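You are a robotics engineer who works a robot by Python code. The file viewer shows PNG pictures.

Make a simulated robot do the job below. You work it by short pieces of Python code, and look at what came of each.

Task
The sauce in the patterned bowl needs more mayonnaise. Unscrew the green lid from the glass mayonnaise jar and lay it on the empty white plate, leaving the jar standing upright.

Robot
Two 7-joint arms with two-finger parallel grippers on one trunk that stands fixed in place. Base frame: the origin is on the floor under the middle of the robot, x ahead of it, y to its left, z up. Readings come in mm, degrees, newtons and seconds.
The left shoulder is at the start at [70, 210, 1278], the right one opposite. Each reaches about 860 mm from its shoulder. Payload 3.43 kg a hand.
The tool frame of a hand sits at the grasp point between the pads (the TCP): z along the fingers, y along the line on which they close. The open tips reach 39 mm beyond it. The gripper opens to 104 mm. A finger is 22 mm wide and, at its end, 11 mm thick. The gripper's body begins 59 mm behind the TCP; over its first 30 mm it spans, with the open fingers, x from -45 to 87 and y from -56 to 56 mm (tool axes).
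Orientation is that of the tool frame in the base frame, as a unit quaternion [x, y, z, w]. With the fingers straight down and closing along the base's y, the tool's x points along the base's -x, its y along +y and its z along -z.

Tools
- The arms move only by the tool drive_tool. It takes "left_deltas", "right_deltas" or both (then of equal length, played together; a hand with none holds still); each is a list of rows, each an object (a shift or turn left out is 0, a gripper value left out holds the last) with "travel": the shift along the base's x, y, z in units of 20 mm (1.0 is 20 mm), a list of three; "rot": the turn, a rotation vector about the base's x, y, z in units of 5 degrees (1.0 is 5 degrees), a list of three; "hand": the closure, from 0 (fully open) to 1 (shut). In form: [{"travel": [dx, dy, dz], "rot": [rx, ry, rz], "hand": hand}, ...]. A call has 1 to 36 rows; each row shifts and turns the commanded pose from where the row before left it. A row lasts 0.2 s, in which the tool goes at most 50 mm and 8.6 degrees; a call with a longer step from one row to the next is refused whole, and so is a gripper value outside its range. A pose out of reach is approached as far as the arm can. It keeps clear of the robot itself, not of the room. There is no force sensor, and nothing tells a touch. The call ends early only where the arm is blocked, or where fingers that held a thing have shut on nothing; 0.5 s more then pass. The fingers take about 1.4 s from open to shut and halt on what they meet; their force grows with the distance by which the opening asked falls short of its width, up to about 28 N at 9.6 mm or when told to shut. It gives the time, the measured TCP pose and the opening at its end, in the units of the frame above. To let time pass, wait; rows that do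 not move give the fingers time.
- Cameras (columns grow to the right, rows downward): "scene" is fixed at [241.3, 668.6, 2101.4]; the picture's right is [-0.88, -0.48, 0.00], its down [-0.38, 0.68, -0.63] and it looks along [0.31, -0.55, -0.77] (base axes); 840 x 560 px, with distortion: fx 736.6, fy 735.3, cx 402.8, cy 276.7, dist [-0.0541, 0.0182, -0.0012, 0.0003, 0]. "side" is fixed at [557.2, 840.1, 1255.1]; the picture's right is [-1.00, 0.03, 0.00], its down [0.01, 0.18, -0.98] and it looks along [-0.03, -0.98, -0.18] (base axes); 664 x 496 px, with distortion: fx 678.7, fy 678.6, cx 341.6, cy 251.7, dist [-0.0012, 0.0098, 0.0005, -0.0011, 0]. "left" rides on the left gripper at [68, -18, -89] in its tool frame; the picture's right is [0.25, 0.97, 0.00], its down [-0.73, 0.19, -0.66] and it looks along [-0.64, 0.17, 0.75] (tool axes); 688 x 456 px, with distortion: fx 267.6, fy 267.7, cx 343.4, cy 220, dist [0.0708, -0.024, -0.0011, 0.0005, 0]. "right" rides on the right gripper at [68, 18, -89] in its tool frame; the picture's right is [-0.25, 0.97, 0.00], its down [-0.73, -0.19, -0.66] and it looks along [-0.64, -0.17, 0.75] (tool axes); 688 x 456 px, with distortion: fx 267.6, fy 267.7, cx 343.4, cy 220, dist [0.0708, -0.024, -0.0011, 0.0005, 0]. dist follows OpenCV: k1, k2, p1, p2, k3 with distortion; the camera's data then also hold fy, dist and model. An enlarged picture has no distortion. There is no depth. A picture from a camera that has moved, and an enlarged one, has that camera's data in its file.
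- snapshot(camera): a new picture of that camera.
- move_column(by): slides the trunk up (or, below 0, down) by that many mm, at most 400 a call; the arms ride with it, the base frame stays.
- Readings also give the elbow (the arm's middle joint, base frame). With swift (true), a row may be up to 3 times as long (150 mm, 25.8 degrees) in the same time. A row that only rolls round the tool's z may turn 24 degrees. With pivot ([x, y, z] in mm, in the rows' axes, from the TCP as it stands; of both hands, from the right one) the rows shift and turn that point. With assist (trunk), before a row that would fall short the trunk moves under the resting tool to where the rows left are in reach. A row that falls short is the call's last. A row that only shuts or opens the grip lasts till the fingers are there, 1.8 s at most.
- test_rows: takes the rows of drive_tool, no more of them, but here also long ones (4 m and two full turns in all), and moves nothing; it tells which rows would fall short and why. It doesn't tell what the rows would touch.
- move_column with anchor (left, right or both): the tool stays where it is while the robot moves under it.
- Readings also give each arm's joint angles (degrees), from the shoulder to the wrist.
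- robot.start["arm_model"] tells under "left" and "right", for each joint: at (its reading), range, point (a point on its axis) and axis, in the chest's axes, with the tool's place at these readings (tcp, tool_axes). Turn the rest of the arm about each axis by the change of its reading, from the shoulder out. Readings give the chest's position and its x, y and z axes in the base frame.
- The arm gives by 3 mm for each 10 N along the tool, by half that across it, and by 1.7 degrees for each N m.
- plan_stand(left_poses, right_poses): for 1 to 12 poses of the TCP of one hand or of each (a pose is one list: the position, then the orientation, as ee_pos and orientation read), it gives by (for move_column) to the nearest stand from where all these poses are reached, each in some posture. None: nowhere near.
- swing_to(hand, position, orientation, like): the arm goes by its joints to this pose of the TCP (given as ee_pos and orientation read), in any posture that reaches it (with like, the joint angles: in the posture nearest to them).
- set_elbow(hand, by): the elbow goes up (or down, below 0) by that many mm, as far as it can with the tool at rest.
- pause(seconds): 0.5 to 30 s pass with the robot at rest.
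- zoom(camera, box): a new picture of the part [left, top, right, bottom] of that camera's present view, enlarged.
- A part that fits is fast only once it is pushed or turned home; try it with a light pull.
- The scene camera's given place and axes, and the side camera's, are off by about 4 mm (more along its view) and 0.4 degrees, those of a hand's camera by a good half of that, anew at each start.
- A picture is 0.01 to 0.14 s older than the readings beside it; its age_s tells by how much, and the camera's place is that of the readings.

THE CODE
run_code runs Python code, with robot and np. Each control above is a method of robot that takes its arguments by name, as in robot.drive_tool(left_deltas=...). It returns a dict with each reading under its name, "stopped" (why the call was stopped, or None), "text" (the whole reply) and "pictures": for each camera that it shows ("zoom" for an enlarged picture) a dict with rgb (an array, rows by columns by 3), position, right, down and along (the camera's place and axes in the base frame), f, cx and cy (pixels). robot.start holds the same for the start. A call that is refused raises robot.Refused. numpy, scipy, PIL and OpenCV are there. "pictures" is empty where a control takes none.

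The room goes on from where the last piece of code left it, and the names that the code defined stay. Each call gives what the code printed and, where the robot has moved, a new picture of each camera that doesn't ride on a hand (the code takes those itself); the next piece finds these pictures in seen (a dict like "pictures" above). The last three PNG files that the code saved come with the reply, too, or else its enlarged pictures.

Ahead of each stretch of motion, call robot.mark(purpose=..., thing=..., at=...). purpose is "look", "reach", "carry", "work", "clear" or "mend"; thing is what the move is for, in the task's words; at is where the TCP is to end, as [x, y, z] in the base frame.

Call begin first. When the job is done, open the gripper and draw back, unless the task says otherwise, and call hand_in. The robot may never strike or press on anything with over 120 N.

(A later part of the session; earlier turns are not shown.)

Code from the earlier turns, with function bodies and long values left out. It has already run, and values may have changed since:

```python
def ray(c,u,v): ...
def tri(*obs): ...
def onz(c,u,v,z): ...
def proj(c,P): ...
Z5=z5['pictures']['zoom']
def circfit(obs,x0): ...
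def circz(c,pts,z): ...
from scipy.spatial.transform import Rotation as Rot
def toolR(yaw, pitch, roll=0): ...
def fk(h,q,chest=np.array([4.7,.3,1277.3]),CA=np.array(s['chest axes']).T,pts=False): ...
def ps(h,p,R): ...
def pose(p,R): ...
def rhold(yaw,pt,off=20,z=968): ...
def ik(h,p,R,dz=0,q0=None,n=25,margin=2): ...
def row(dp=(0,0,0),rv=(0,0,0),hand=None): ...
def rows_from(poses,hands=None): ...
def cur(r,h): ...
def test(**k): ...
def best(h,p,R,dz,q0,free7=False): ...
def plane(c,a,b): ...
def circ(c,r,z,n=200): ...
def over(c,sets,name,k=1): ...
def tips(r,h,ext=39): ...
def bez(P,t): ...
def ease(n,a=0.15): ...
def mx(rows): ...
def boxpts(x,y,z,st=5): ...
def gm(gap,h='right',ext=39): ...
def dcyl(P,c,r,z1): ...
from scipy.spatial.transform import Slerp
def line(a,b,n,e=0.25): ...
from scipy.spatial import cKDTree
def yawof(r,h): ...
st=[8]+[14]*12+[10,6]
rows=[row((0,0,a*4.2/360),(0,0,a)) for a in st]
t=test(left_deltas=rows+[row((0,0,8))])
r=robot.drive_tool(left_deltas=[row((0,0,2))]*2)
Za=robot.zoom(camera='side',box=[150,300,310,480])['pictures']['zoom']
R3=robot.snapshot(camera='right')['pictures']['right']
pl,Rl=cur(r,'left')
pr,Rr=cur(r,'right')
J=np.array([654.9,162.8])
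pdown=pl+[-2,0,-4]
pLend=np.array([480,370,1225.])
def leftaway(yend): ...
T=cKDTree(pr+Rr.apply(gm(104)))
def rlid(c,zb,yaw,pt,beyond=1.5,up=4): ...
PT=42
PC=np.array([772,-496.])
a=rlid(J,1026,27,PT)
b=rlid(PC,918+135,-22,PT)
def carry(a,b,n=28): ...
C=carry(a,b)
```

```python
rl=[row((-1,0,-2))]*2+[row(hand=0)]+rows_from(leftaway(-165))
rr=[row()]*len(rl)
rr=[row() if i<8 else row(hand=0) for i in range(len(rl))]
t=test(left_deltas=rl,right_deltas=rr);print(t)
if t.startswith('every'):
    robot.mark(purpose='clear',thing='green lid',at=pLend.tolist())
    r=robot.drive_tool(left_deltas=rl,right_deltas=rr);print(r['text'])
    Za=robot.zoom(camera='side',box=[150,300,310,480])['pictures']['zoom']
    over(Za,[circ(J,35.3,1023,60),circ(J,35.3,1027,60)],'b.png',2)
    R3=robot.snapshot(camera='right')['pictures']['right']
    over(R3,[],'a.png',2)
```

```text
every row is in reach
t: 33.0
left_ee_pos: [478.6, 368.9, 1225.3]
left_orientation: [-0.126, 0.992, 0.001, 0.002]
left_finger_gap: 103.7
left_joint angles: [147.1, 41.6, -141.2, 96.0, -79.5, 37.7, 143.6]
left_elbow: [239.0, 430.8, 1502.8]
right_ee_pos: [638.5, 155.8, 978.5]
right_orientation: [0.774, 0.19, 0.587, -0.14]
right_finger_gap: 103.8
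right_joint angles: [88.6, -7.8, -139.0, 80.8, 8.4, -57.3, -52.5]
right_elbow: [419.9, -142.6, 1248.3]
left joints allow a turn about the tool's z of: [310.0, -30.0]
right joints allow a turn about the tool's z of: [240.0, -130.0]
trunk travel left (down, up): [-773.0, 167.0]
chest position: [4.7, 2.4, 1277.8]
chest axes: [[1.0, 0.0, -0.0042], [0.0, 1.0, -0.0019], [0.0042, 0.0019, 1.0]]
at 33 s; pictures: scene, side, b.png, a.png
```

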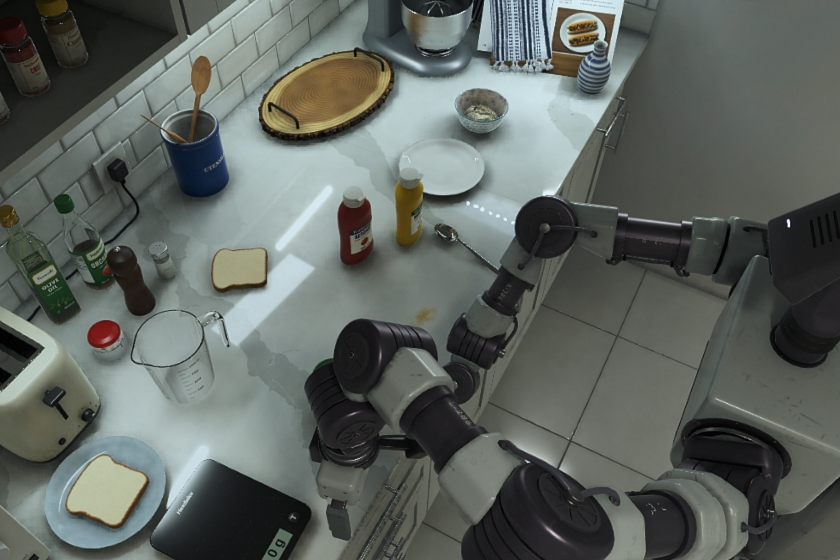

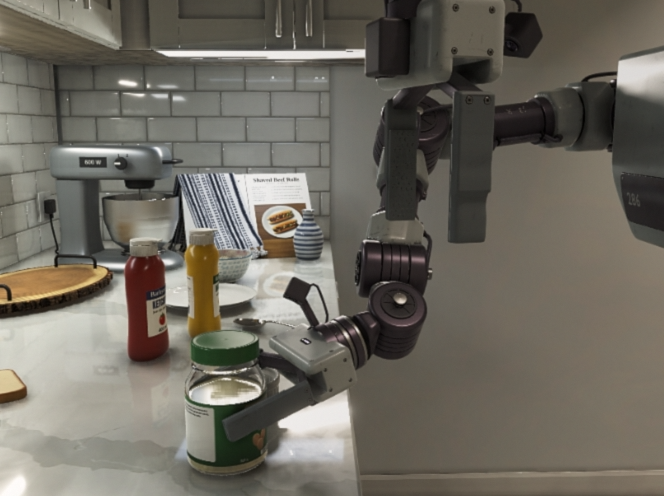

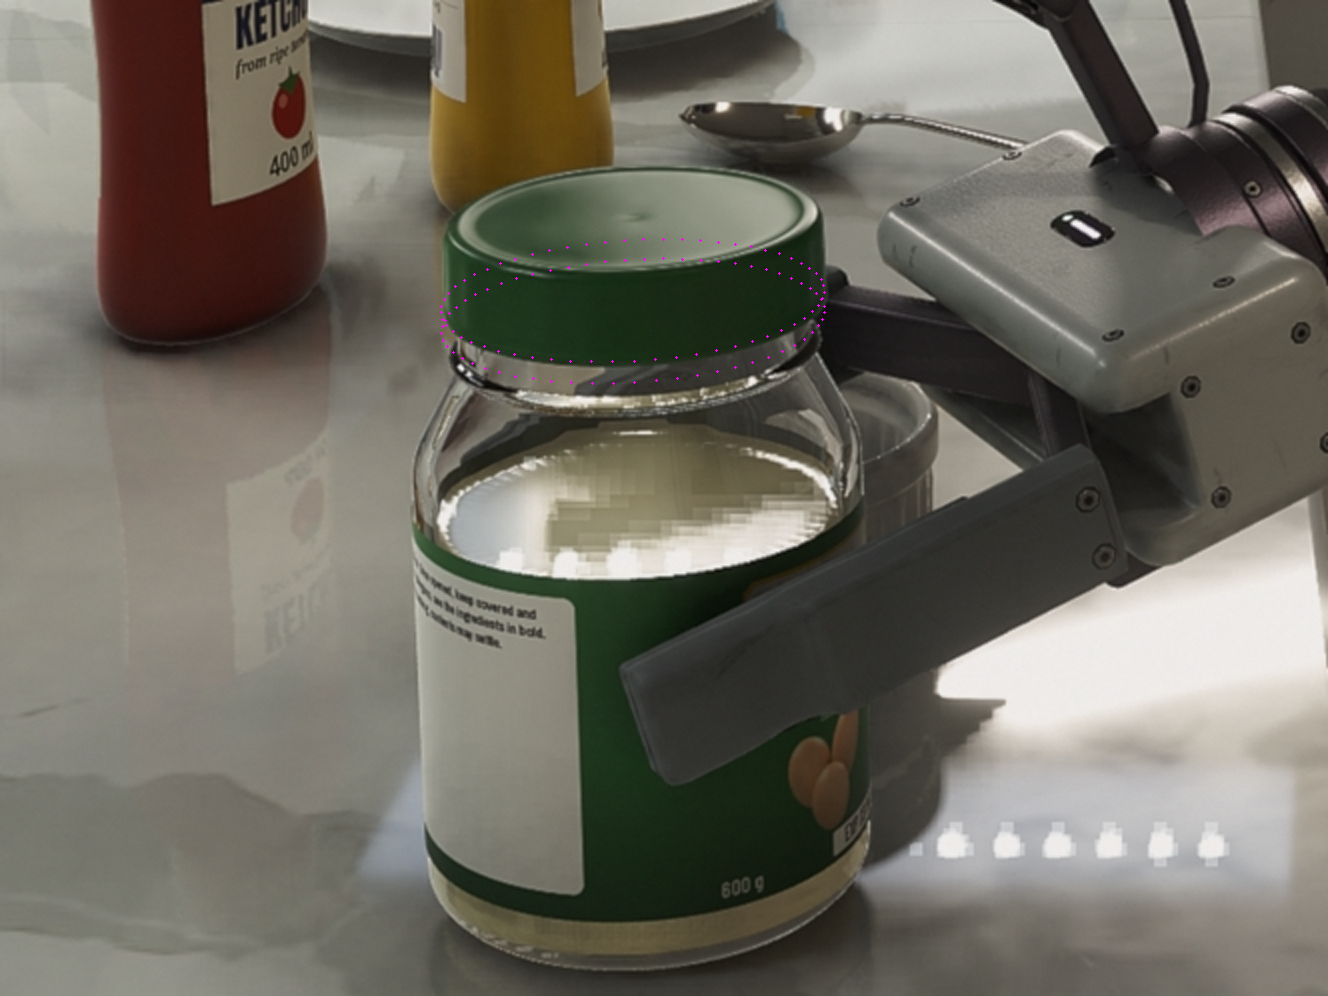

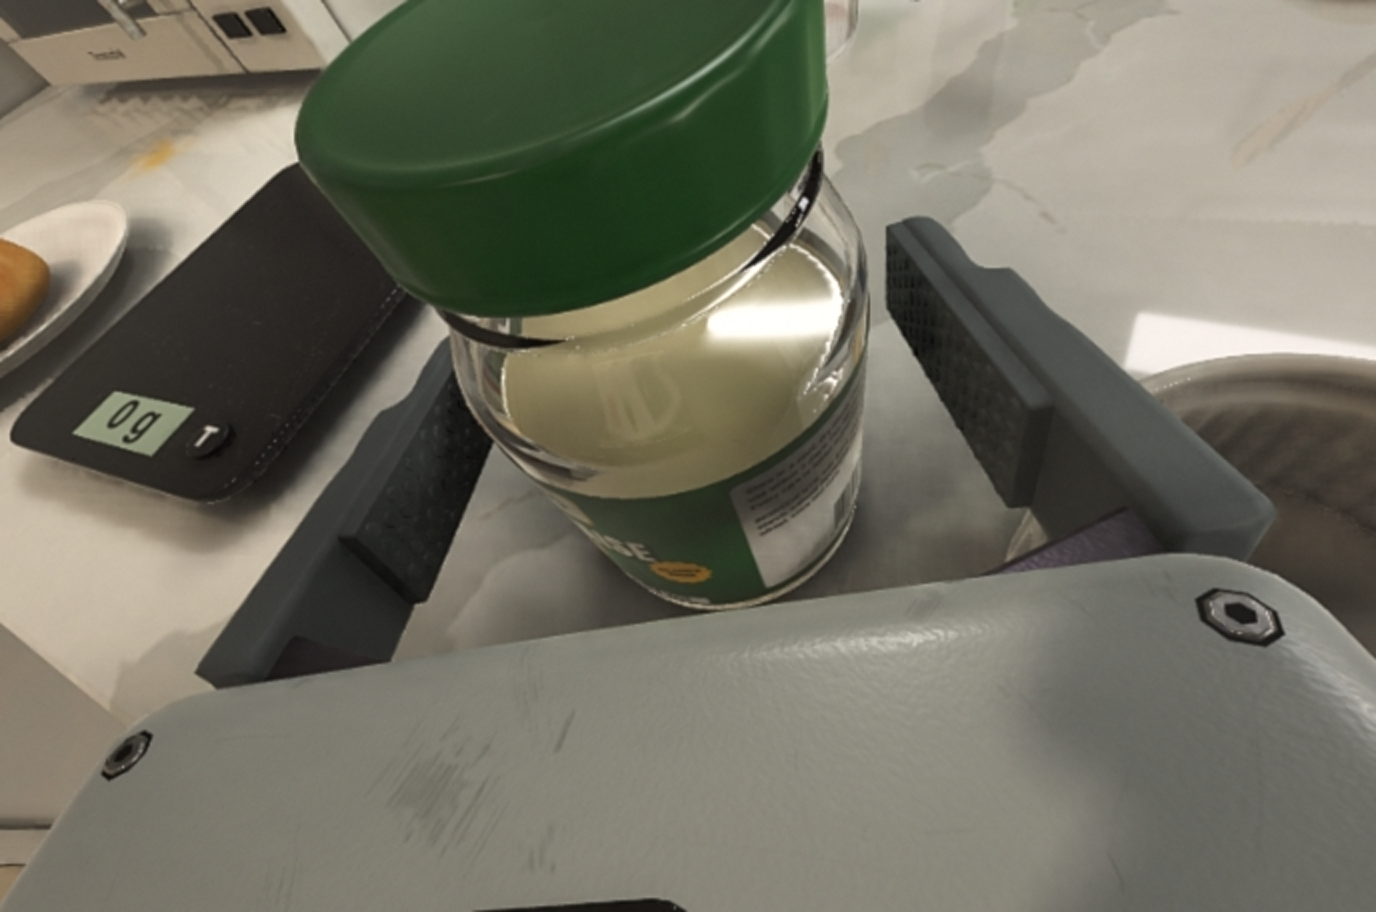

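```python
pr,Rr=cur(r,'right')
def tolid(a,n=8):
    sl=Slerp([0,1],Rot.concatenate([Rr,a[1]]))
    return [(pr+(a[0]-pr)*t,sl(min(t,1)**1.3)) for t in ease(n,.25)]
def carry(a,b,PT,ye,n=26):
    out=[]
    for t in ease(n,.2):
        p=bez([a[0],a[0]+[0,0,50],[570,-60,1120],[570,-420,1100],b[0]],t)
        w=np.clip((a[0][1]-p[1])/(a[0][1]-b[0][1]),0,1)
        out.append((p,toolR(27+(ye-27)*w,PT)))
    return out
for PT in (38,40,42,45):
    for ye in (-22,):
        for hz in (60,100,135):
            a=rlid(J,1026.3,27,PT);b=rlid(PC,918+hz,ye,PT)
            a2=(a[0]+[0,0,25],a[1])
            print(PT,ye,hz,test(right_deltas=rows_from(tolid(a))+[row((0,0,25))]+rows_from(carry(a2,b,PT,ye)))[:170])
PT=40;a=rlid(J,1026.3,27,PT);b=rlid(PC,918+100,-22,PT)
for p,R in tolid(a):
    W=p+R.apply(gm(104));print(p.round(),round(dcyl(W,J,36,1043),1),round(dcyl(W,J,43,1005),1))
for p,R in carry((a[0]+[0,0,25],a[1]),b,PT,-22)[::2]:
    lid=p+R.apply(a[1].inv().apply(circ(J,36,1026,30)-a[0]))
    W=np.vstack([p+R.apply(gm(72,ext=33)),lid]);print(p.round(),round(dcyl(W,[750,-278],36,1095)),round(dcyl(W,[820,-180],38,1098)))
b0=rlid(PC,918,-22,PT);W=b0[0]+b0[1].apply(gm(72,ext=33));print('low body',W[gm(72,ext=33)[:,2]<-55][:,2].min())
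```

```text
38 -22 60 every row is in reach
38 -22 100 every row is in reach
38 -22 135 every row is in reach
40 -22 60 every row is in reach
40 -22 100 every row is in reach
40 -22 135 every row is in reach
42 -22 60 every row is in reach
42 -22 100 every row is in reach
42 -22 135 every row is in reach
45 -22 60 every row is in reach
45 -22 100 every row is in reach
45 -22 135 every row is in reach
[638. 156. 978.] 14.6 7.6
[639. 156. 982.] 14.7 7.7
[639. 156. 992.] 14.9 7.9
[ 639.  156. 1006.] 15.1 8.1
[ 639.  156. 1019.] 15.3 8.4
[ 640.  155. 1033.] 15.6 9.2
[ 640.  155. 1046.] 15.8 13.9
[ 640.  155. 1057.] 16.0 20.8
[ 640.  155. 1060.] 16.0 23.4
[ 640.  155. 1085.] 345 289
[ 640.  155. 1089.] 345 289
[ 638.  148. 1098.] 341 284
[ 631.  122. 1108.] 323 264
[ 621.   75. 1114.] 286 229
[ 612.   10. 1116.] 230 187
[ 605.  -67. 1114.] 164 151
[ 604. -153. 1109.] 101 127
[ 611. -243. 1102.] 55 128
[ 630. -329. 1092.] 45 147
[ 662. -405. 1079.] 62 180
[ 707. -460. 1065.] 96 211
[ 743. -484. 1055.] 102 217
[ 757. -490. 1052.] 102 217
low body 957.019311854176
at 33 s; pictures: scene, side
```

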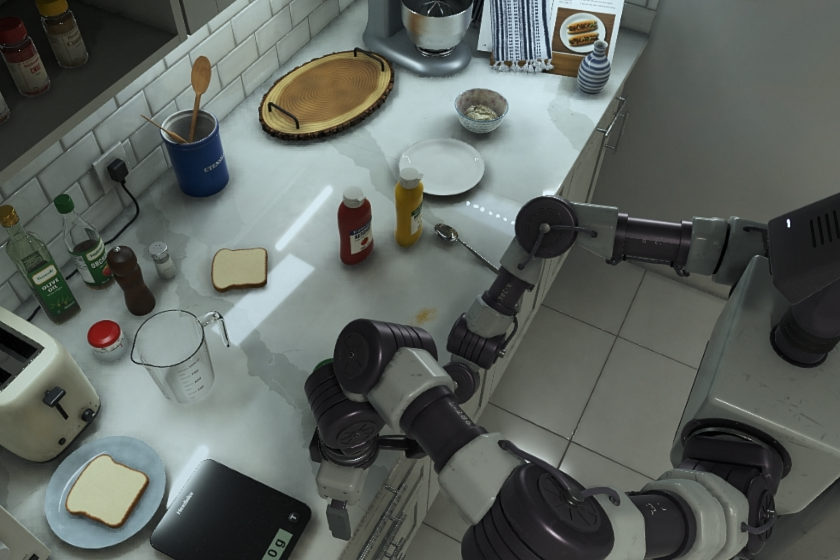

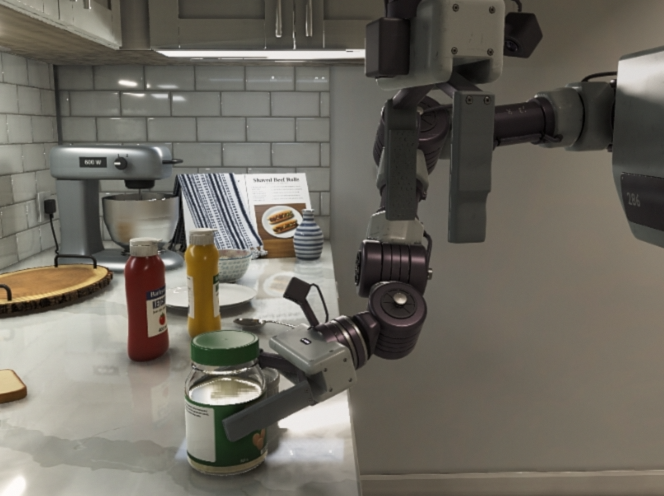

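```python
for PT in (28,31,34,37,40):
    for pc in (PC,np.array([785,-500.])):
        a=rlid(J,1026.3,27,PT);b=rlid(pc,918+40,-22,PT)
        a2=(a[0]+[0,0,25],a[1])
        b0=rlid(pc,918,-22,PT);g=gm(72,ext=33);W=b0[0]+b0[1].apply(g)
        print(PT,pc,W[g[:,2]<-55][:,2].min().round(),test(right_deltas=rows_from(tolid(a))+[row((0,0,25))]+rows_from(carry(a2,b,PT,-22))+[row((0,0,-48))])[:150])
```

```text
28 [ 772. -496.] 937.0 every row is in reach
28 [ 785. -500.] 937.0 every row is in reach
31 [ 772. -496.] 942.0 every row is in reach
31 [ 785. -500.] 942.0 every row is in reach
34 [ 772. -496.] 947.0 every row is in reach
34 [ 785. -500.] 947.0 every row is in reach
37 [ 772. -496.] 952.0 every row is in reach
37 [ 785. -500.] 952.0 every row is in reach
40 [ 772. -496.] 957.0 every row is in reach
40 [ 785. -500.] 957.0 every row is in reach
at 33 s; pictures: scene, side
```

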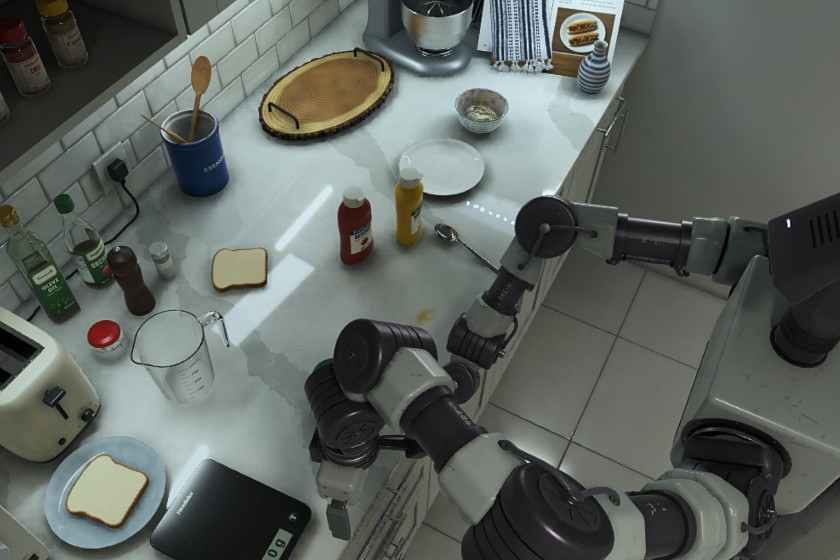

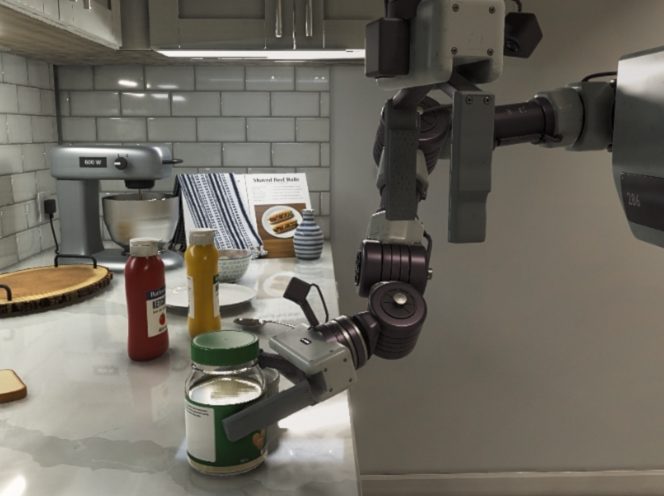

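```python
PT=35
a=rlid(J,1026.3,27,PT,2.5,3.5)
robot.mark(purpose='reach',thing='green lid',at=a[0].tolist())
r=robot.drive_tool(right_deltas=rows_from(tolid(a))+[row(hand=1)]);print(r['text'])
rg=r
Za=robot.zoom(camera='side',box=[150,300,310,480])['pictures']['zoom']
over(Za,[circ(J,35.3,1026.3,60),tips(r,'right',33)],'b.png',2)
Rg=robot.snapshot(camera='right')['pictures']['right']
over(Rg,[circ(J,35.3,1026.3,60),circ(J,35.3,1040.3,60)],'a.png',2)
if 67<r['right_finger_gap']<75:
    robot.mark(purpose='carry',thing='green lid',at=rlid(PC,918,-22,PT,2.5,3.5)[0].tolist())
    r=robot.drive_tool(right_deltas=[row((0,0,3)),row((0,0,5))]);print(r['text'])
    Za=robot.zoom(camera='side',box=[150,300,310,480])['pictures']['zoom']
    over(Za,[circ(J,35.3,1026.3,60)],'c.png',2)
```

```text
t: 36.4
left_ee_pos: [478.5, 368.9, 1225.2]
left_orientation: [-0.126, 0.992, 0.001, 0.002]
left_finger_gap: 103.7
left_joint angles: [147.3, 41.4, -141.2, 95.8, -79.7, 38.0, 143.4]
left_elbow: [241.6, 433.8, 1501.0]
right_ee_pos: [638.7, 154.2, 1058.1]
right_orientation: [0.863, 0.206, 0.447, -0.108]
right_finger_gap: 70.6
right_joint angles: [93.3, -0.3, -104.8, 84.4, -40.8, -40.1, -43.8]
right_elbow: [423.1, -178.0, 1292.0]
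right joints allow a turn about the tool's z of: [250.0, -160.0]
trunk travel left (down, up): [-773.0, 167.0]
chest position: [5.2, 3.0, 1277.1]
chest axes: [[1.0, 0.0001, -0.0042], [-0.0001, 1.0, -0.0021], [0.0042, 0.0021, 1.0]]
t: 37.3
left_ee_pos: [478.2, 369.0, 1225.3]
left_orientation: [-0.126, 0.992, 0.001, 0.002]
left_finger_gap: 103.7
left_joint angles: [147.3, 41.5, -141.2, 95.8, -79.7, 37.9, 143.4]
left_elbow: [241.4, 430.8, 1499.4]
right_ee_pos: [637.7, 153.5, 1065.7]
right_orientation: [0.864, 0.207, 0.446, -0.107]
right_finger_gap: 70.6
right_joint angles: [94.0, -0.5, -103.9, 84.3, -42.2, -39.6, -43.2]
right_elbow: [425.3, -177.7, 1294.0]
right joints allow a turn about the tool's z of: [260.0, -160.0]
trunk travel left (down, up): [-773.0, 167.0]
chest position: [5.1, 2.9, 1277.1]
chest axes: [[1.0, -0.0001, -0.0041], [0.0001, 1.0, -0.002], [0.0041, 0.002, 1.0]]
at 37 s; pictures: scene, side, b.png, a.png, c.png
```

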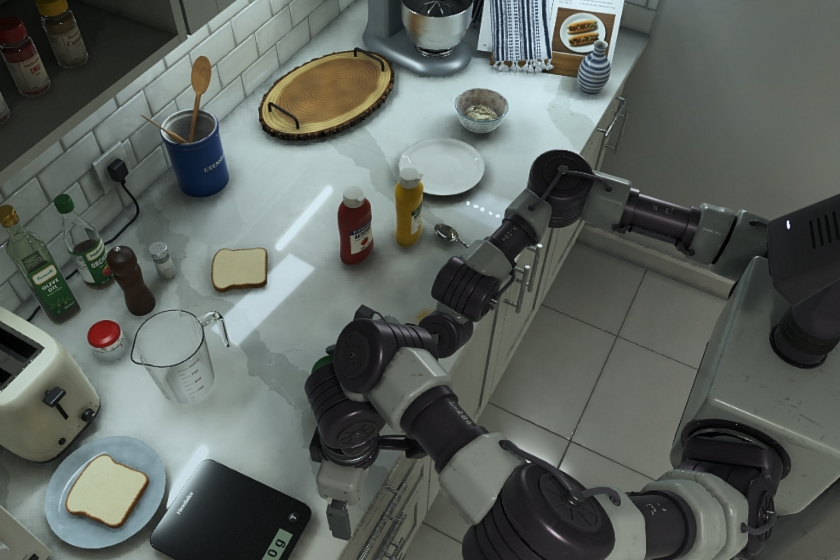

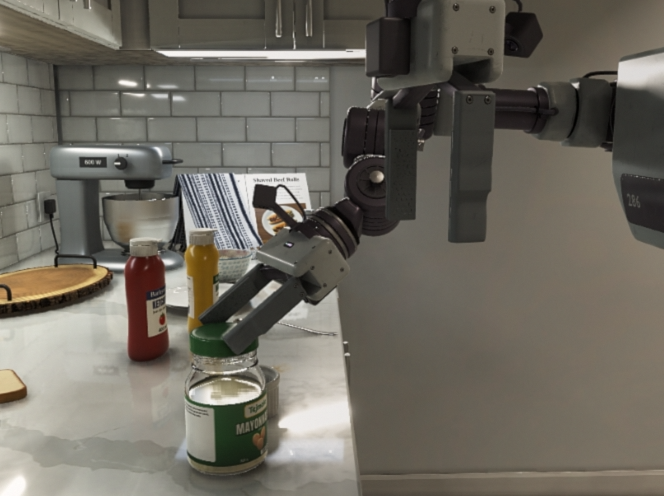

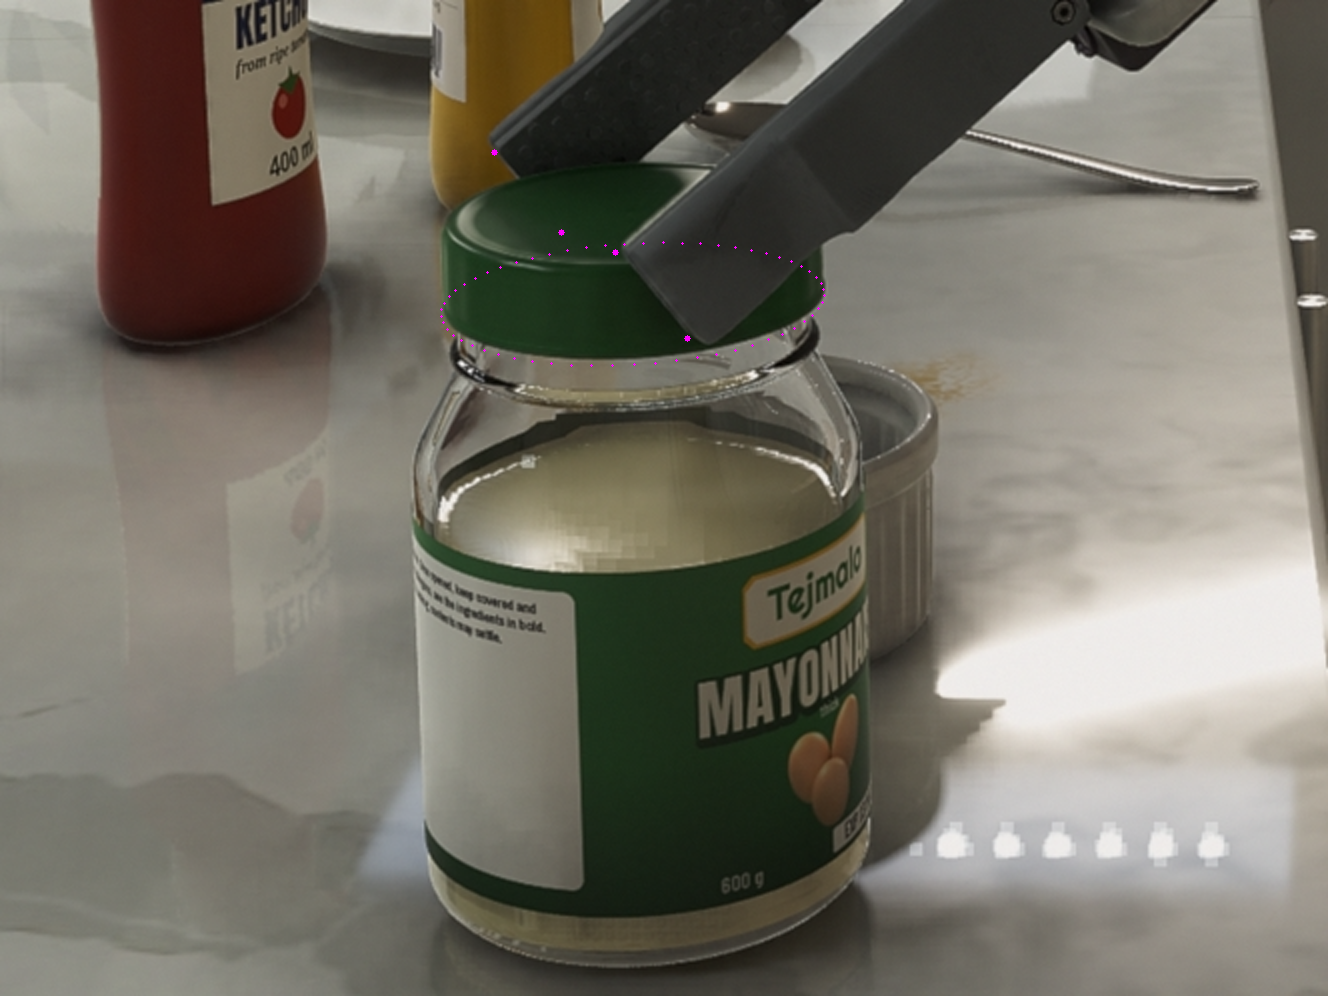

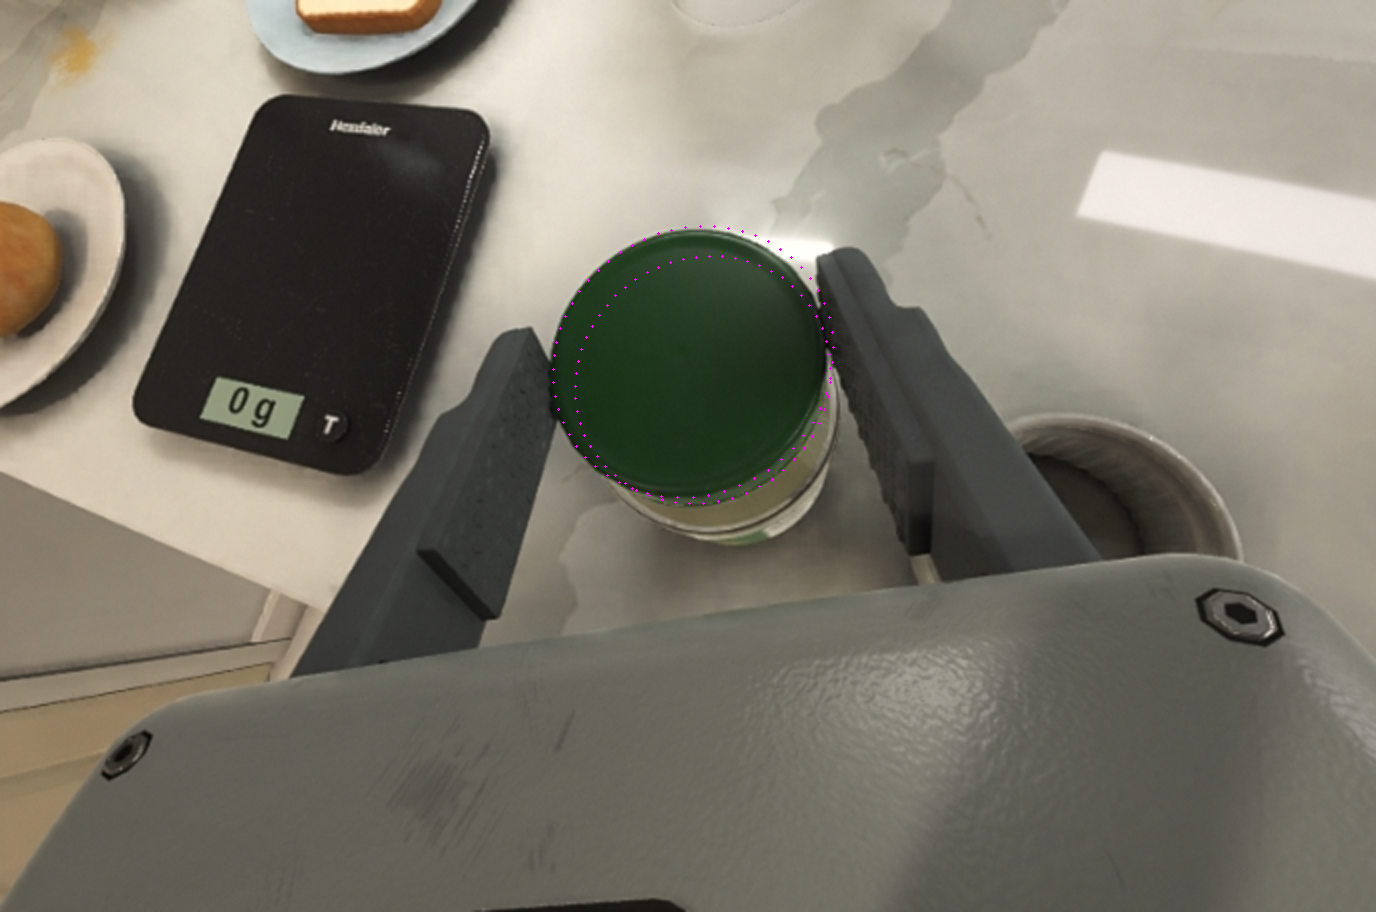

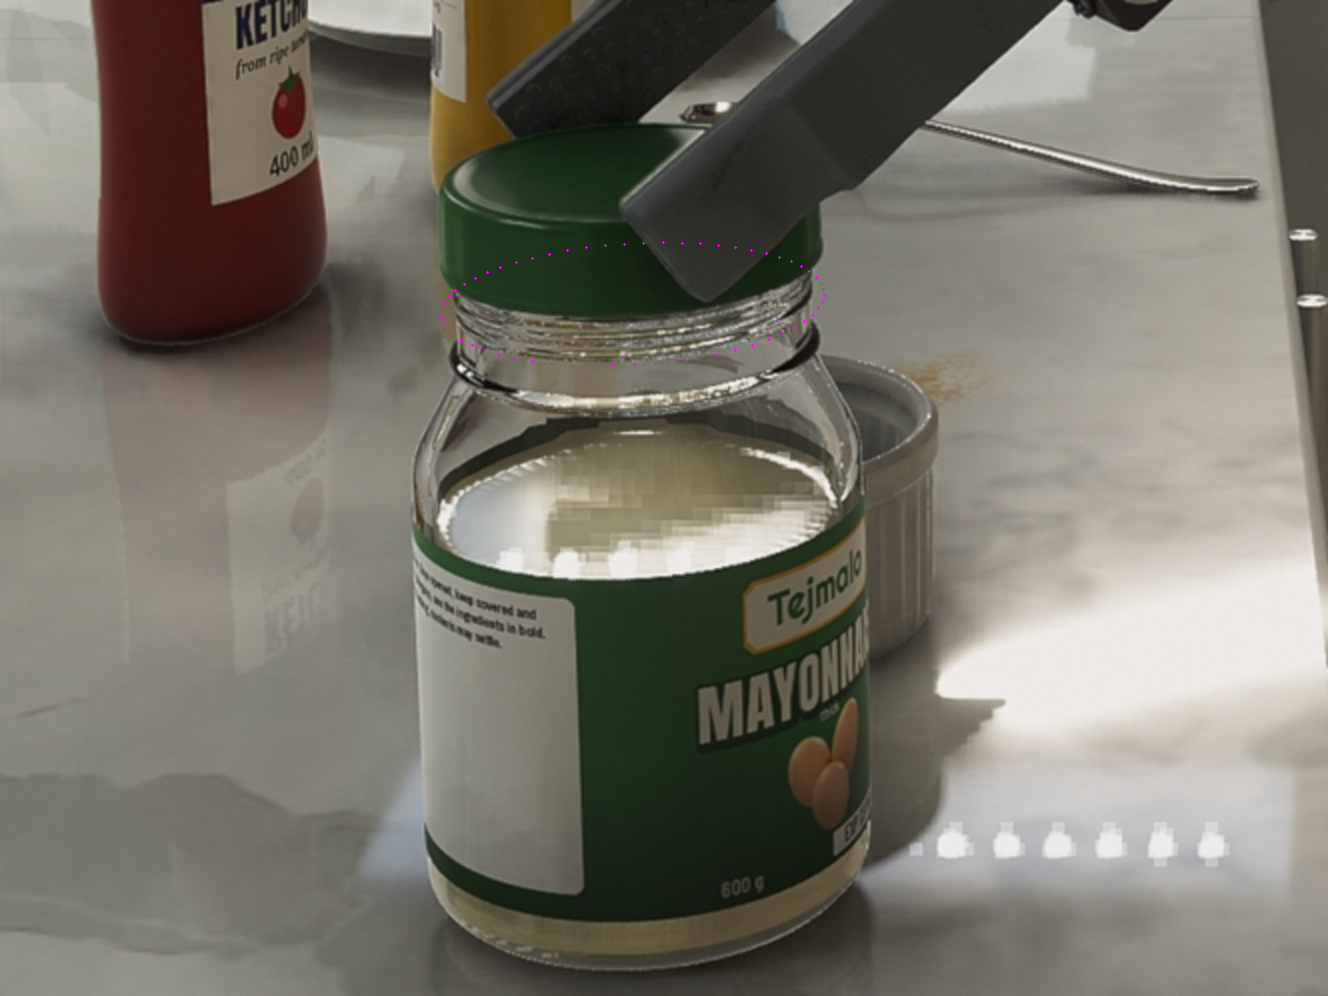

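```python
pr,Rr=cur(r,'right')
pg_,Rg_=cur(rg,'right')
lid_t=Rg_.inv().apply(np.r_[654.9,161.5,1027.2]-pg_);print(lid_t)
PC=np.array([778,-498.])
Rb=toolR(-22,PT);pb=np.r_[PC,918+30]-Rb.apply(lid_t)
p0=pr+[0,0,16]
poses=[(pr,Rr),(pr+[0,0,6],Rr)]
n=22;tt=(np.arange(n)+.5)/n;v=np.minimum(np.minimum(1,.7+tt*2),(1-tt)/.25);ts=np.r_[0,np.cumsum(v)/v.sum()]
for t in ts:
    p=bez([p0,p0+[0,0,55],[565,-60,1110],[565,-430,1080],pb+[-30,0,50],pb],t)
    w=np.clip((p0[1]-p[1])/(p0[1]-pb[1]),0,1)
    poses.append((p,toolR(27-49*w,PT)))
rows=rows_from(poses);print(mx(rows))
if mx(rows)[0]>49:
    n=28;tt=(np.arange(n)+.5)/n;v=np.minimum(1,(1-tt)/.15);ts=np.r_[0,np.cumsum(v)/v.sum()]
    poses=poses[:2]
    for t in ts:
        p=bez([p0,p0+[0,0,55],[565,-60,1110],[565,-430,1080],pb+[-30,0,50],pb],t)
        w=np.clip((p0[1]-p[1])/(p0[1]-pb[1]),0,1)
        poses.append((p,toolR(27-49*w,PT)))
    rows=rows_from(poses);print(mx(rows))
lidp=Rg_.inv().apply(circ([654.9,161.5],36,1027,30)-pg_)
cl=[]
for p,R in poses:
    W=p+R.apply(np.vstack([gm(72,ext=33),lidp]));cl.append((round(dcyl(W,[750,-278],36,1095)),round(dcyl(W,J,36,1038))))
print(cl)
t=test(right_deltas=rows+[row((0,0,-38))]);print(t)
if t.startswith('every') and min(c[0] for c in cl)>=30 and mx(rows)[0]<50:
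    r=robot.drive_tool(right_deltas=rows);print(r['text'])
    R5=robot.snapshot(camera='right')['pictures']['right']
    over(R5,[circ([785,-500],101,929,90)],'a.png',2)
```

```text
[-15.01423021   0.89418191  32.31583714]
(np.float64(56.8), np.float64(4.3))
(np.float64(41.3), np.float64(3.1))
[(344, -2), (344, 2), (344, 13), (342, 22), (336, 29), (326, 35), (312, 38), (292, 41), (266, 55), (237, 78), (205, 108), (173, 143), (140, 180), (109, 219), (85, 258), (63, 296), (45, 334), (38, 370), (40, 399), (41, 426), (54, 449), (67, 467), (83, 483), (93, 496), (99, 507), (103, 515), (104, 521), (103, 524), (102, 525), (101, 525), (101, 525)]
every row is in reach
t: 44.3
left_ee_pos: [477.4, 366.8, 1226.0]
left_orientation: [-0.126, 0.992, 0.001, 0.002]
left_finger_gap: 103.7
left_joint angles: [147.2, 41.7, -141.3, 95.8, -79.7, 37.8, 143.3]
left_elbow: [241.6, 433.0, 1501.9]
right_ee_pos: [762.7, -490.0, 977.6]
right_orientation: [0.87, -0.169, 0.454, 0.088]
right_finger_gap: 70.6
right_joint angles: [81.6, 44.3, -108.0, 54.3, -19.9, -22.1, -61.4]
right_elbow: [341.4, -436.7, 1230.2]
right joints allow a turn about the tool's z of: [360.0, -140.0]
trunk travel left (down, up): [-773.0, 167.0]
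chest position: [4.8, -0.6, 1277.4]
chest axes: [[1.0, 0.0, -0.0043], [0.0, 1.0, 0.0003], [0.0043, -0.0003, 1.0]]
at 44 s; pictures: scene, side, a.png
```

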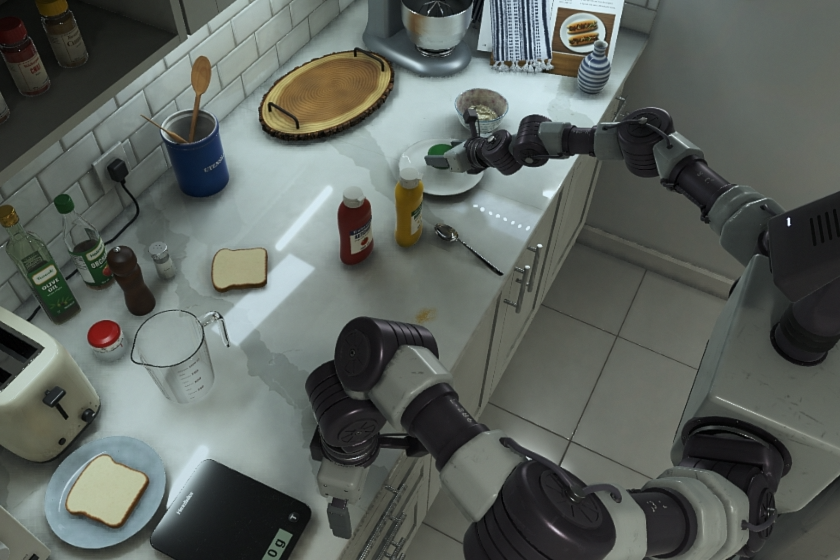

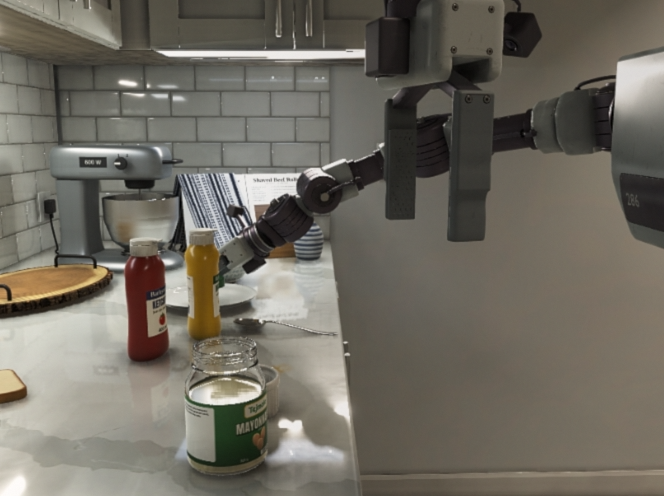

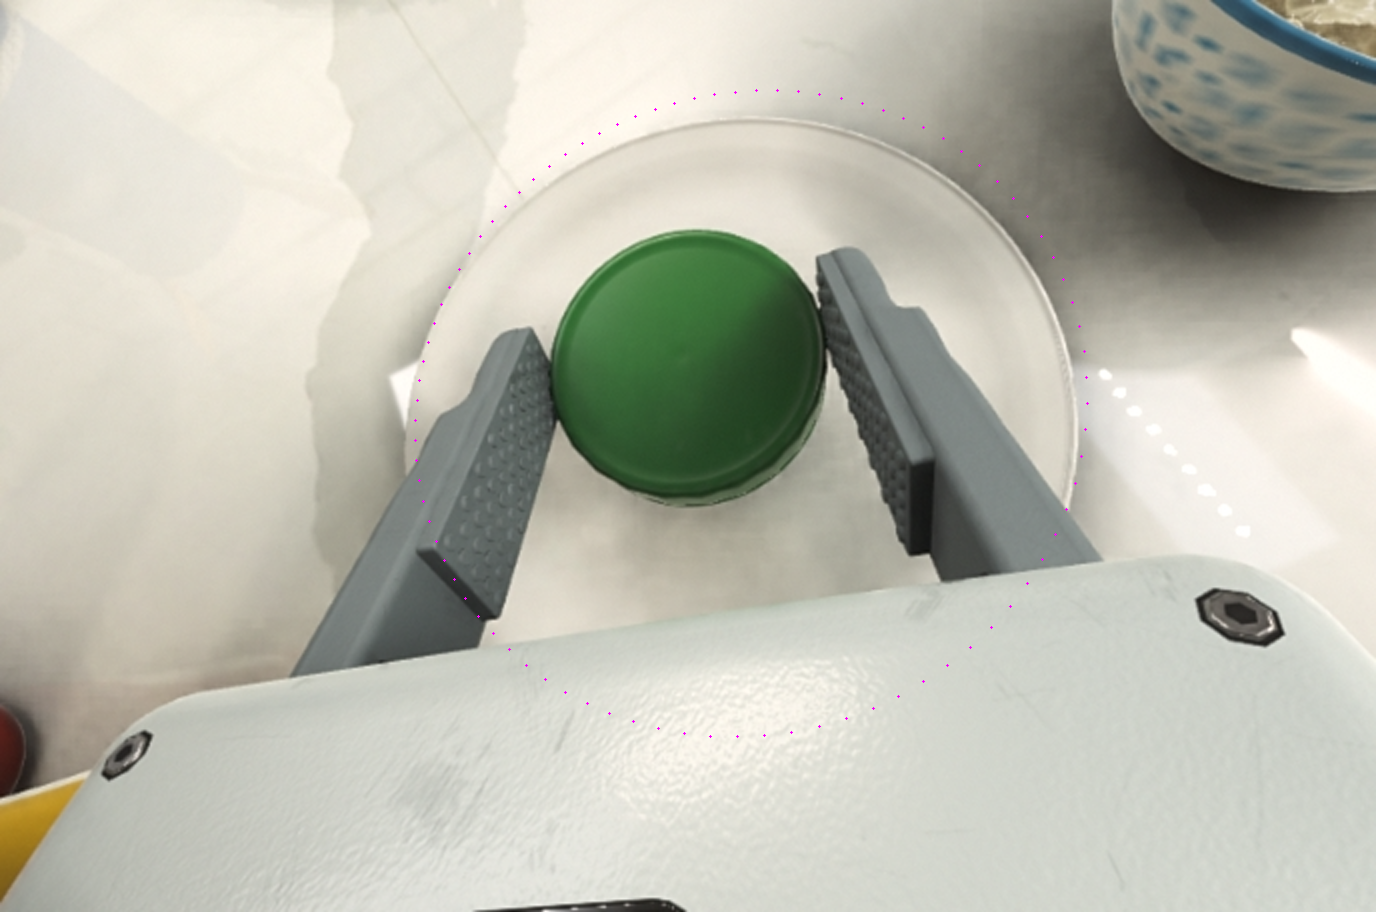

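```python
pts=np.array([(406,440),(430,330),(520,203),(640,136),(750,117),(860,133),(960,187),(1040,280),(1077,400),(1070,495)])/2-.25
for z in (924,928,932,936):
    print(z,circz(R5,pts,z)[:2],circz(Z5,[(406,228),(330,203),(330,261),(180,211),(180,267),(390,243)],z)[:2])
pr,Rr=cur(r,'right');lc=pr+Rr.apply(lid_t);print('lid bottom',lc)
Za=robot.zoom(camera='side',box=[160,245,271,328])['pictures']['zoom']
over(Za,[circ(lc,35.3,lc[2],40),circ([778,-495],101,930,80)],'b.png',2)
Zb=robot.zoom(camera='scene',box=[380,115,520,208])['pictures']['zoom']
over(Zb,[circ(lc,35.3,lc[2]+15,40),circ([778,-495],101,930,80)],'c.png',1)
Zc=robot.zoom(camera='side',box=[165,400,285,490])['pictures']['zoom']
over(Zc,[circ(J,42.5,918,50),circ(J,38,912,50)],'a.png',2)
```

```text
924 (array([ 780.8, -492.6]), np.float64(104.0)) (array([ 790.3, -521.7]), np.float64(104.9))
928 (array([ 779.3, -492.7]), np.float64(101.4)) (array([ 787.5, -505.3]), np.float64(103.7))
932 (array([ 777.8, -492.7]), np.float64(98.8)) (array([ 784.7, -488.8]), np.float64(102.4))
936 (array([ 776.4, -492.7]), np.float64(96.2)) (array([ 781.8, -472.4]), np.float64(101.1))
lid bottom [ 778.98663668 -497.52550136  946.79980041]
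at 44 s; pictures: b.png, c.png, a.png
```

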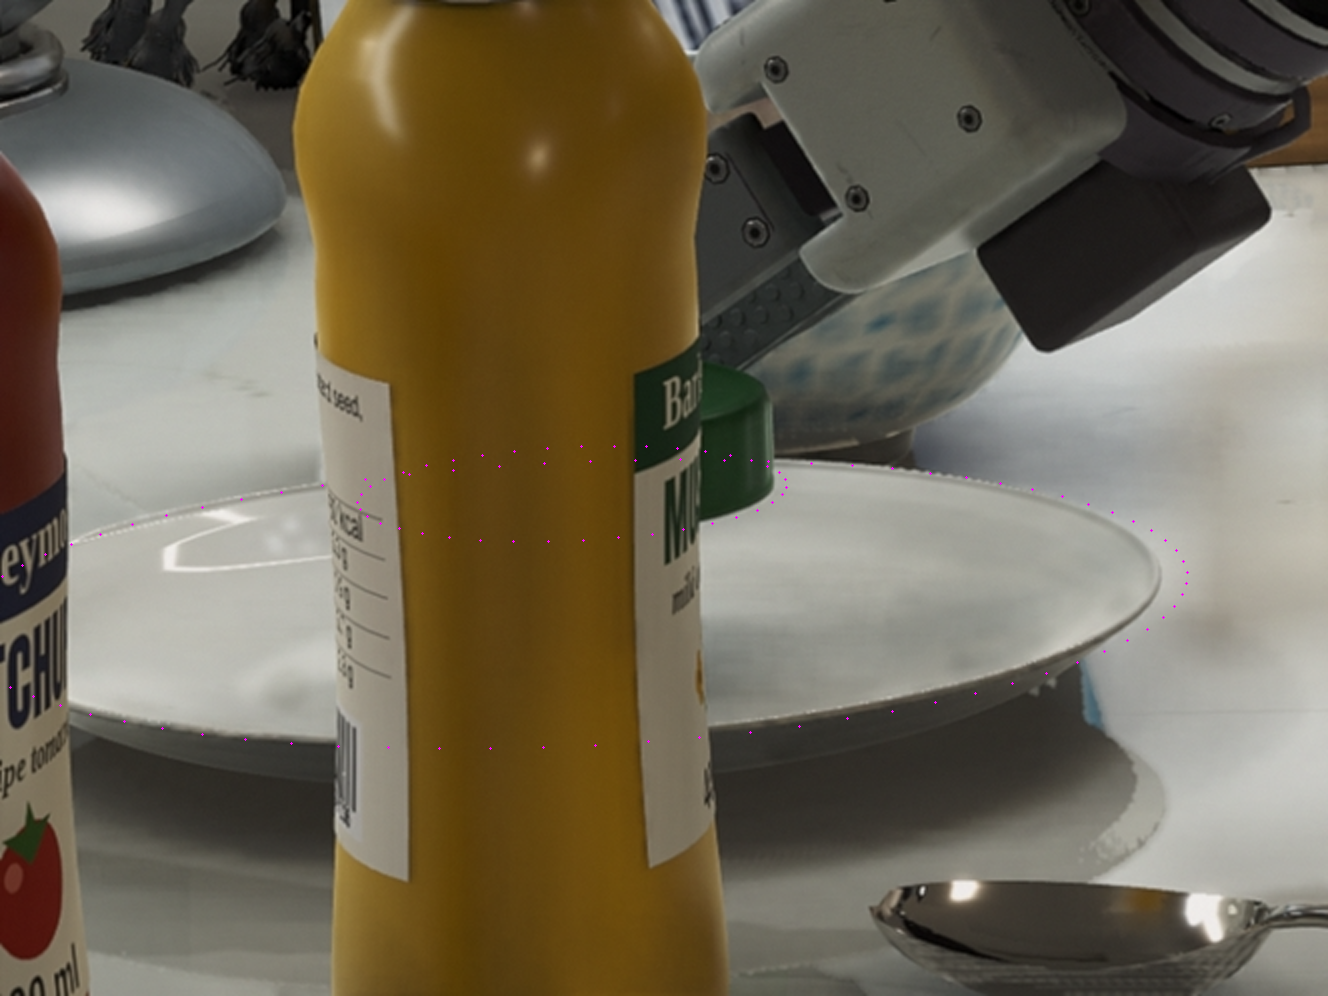

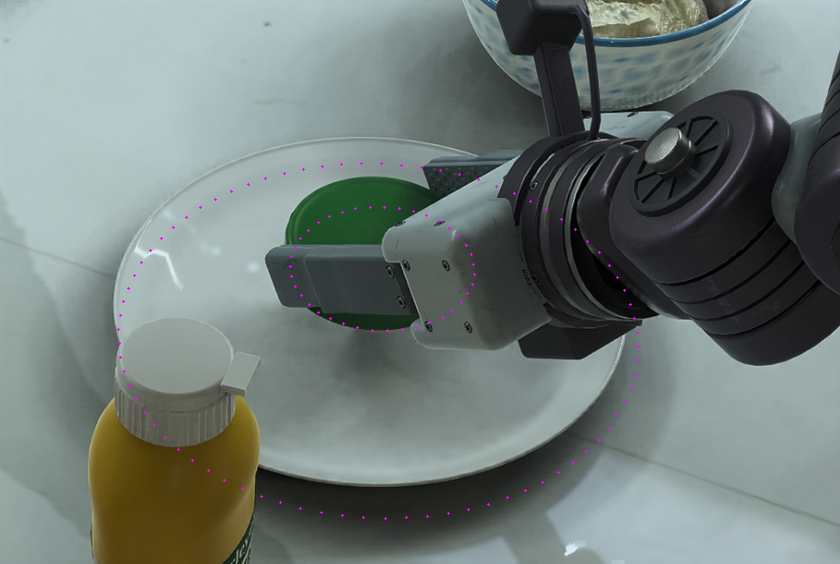

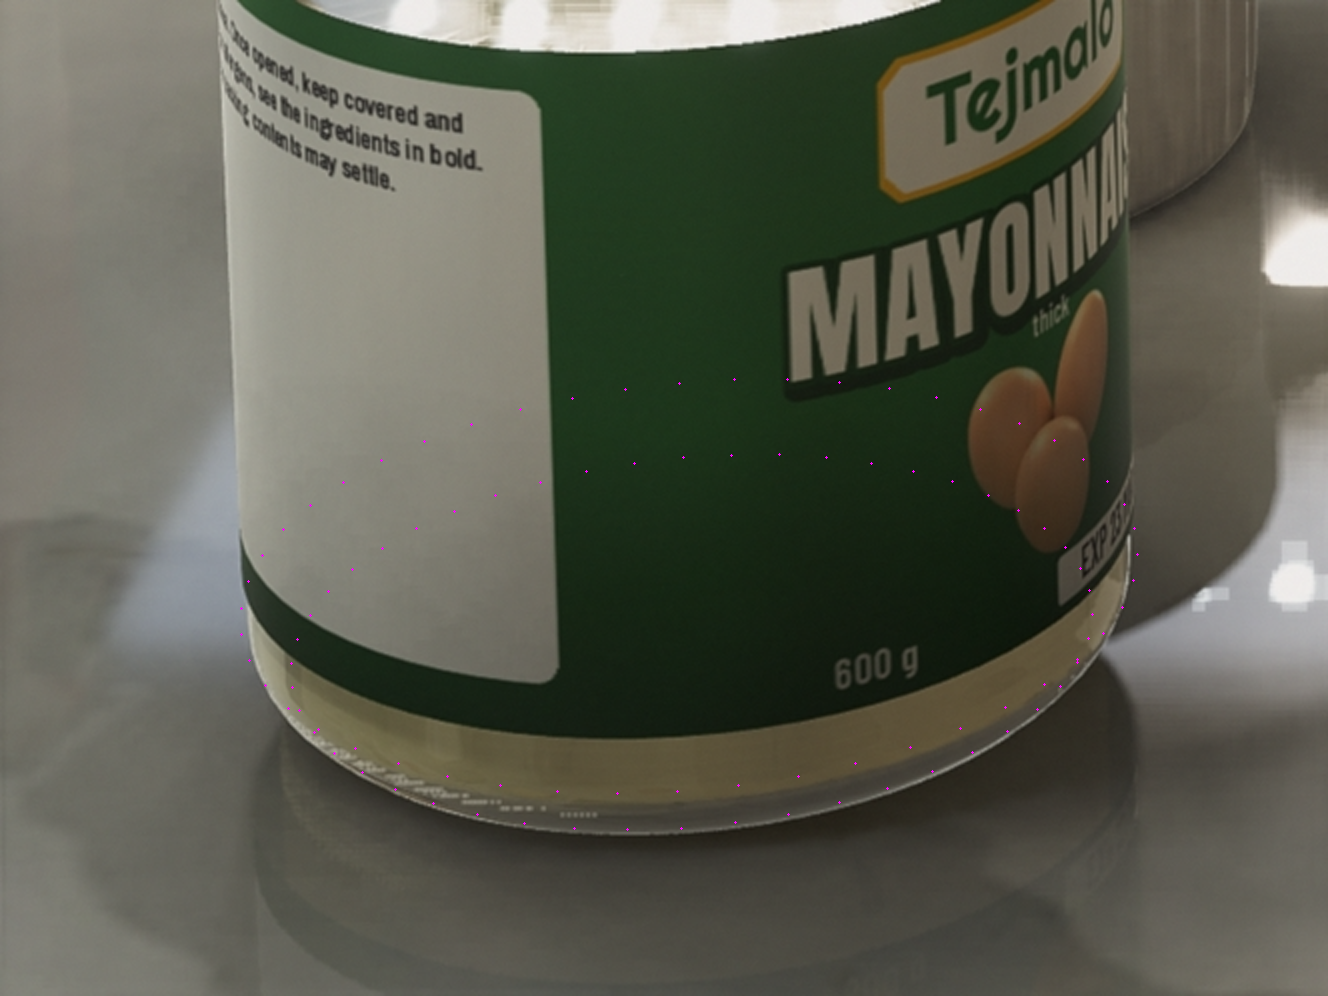

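```python
r=robot.drive_tool(right_deltas=[row((0,1,-7)),row((0,1,-9)),row((0,1,-7)),row((0,0,-5)),row((0,0,-2.5))]);print(r['text'])
pr,Rr=cur(r,'right');lc=pr+Rr.apply(lid_t);print('lid bottom',lc)
R6=robot.snapshot(camera='right')['pictures']['right']
over(R6,[circ([779,-492.7],101,928.5,90)],'a.png',2)
Za=robot.zoom(camera='side',box=[160,245,271,328])['pictures']['zoom']
over(Za,[],'b.png',2)
Zb=robot.zoom(camera='scene',box=[380,115,520,208])['pictures']['zoom']
over(Zb,[],'c.png',1)
```

```text
t: 45.7
left_ee_pos: [477.4, 366.9, 1226.0]
left_orientation: [-0.126, 0.992, 0.001, 0.002]
left_finger_gap: 103.7
left_joint angles: [147.2, 41.7, -141.3, 95.9, -79.7, 37.8, 143.3]
left_elbow: [241.6, 431.9, 1498.2]
right_ee_pos: [763.1, -488.2, 948.3]
right_orientation: [0.87, -0.168, 0.455, 0.088]
right_finger_gap: 70.6
right_joint angles: [77.8, 42.0, -108.2, 50.0, -16.4, -20.9, -61.6]
right_elbow: [345.1, -426.2, 1209.6]
right joints allow a turn about the tool's z of: [360.0, -140.0]
trunk travel left (down, up): [-773.0, 167.0]
chest position: [4.9, -0.5, 1277.4]
chest axes: [[1.0, 0.0, -0.0044], [0.0, 1.0, 0.0002], [0.0044, -0.0002, 1.0]]
lid bottom [ 779.44923121 -495.73259429  917.53471661]
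at 46 s; pictures: scene, side, a.png, b.png, c.png
```

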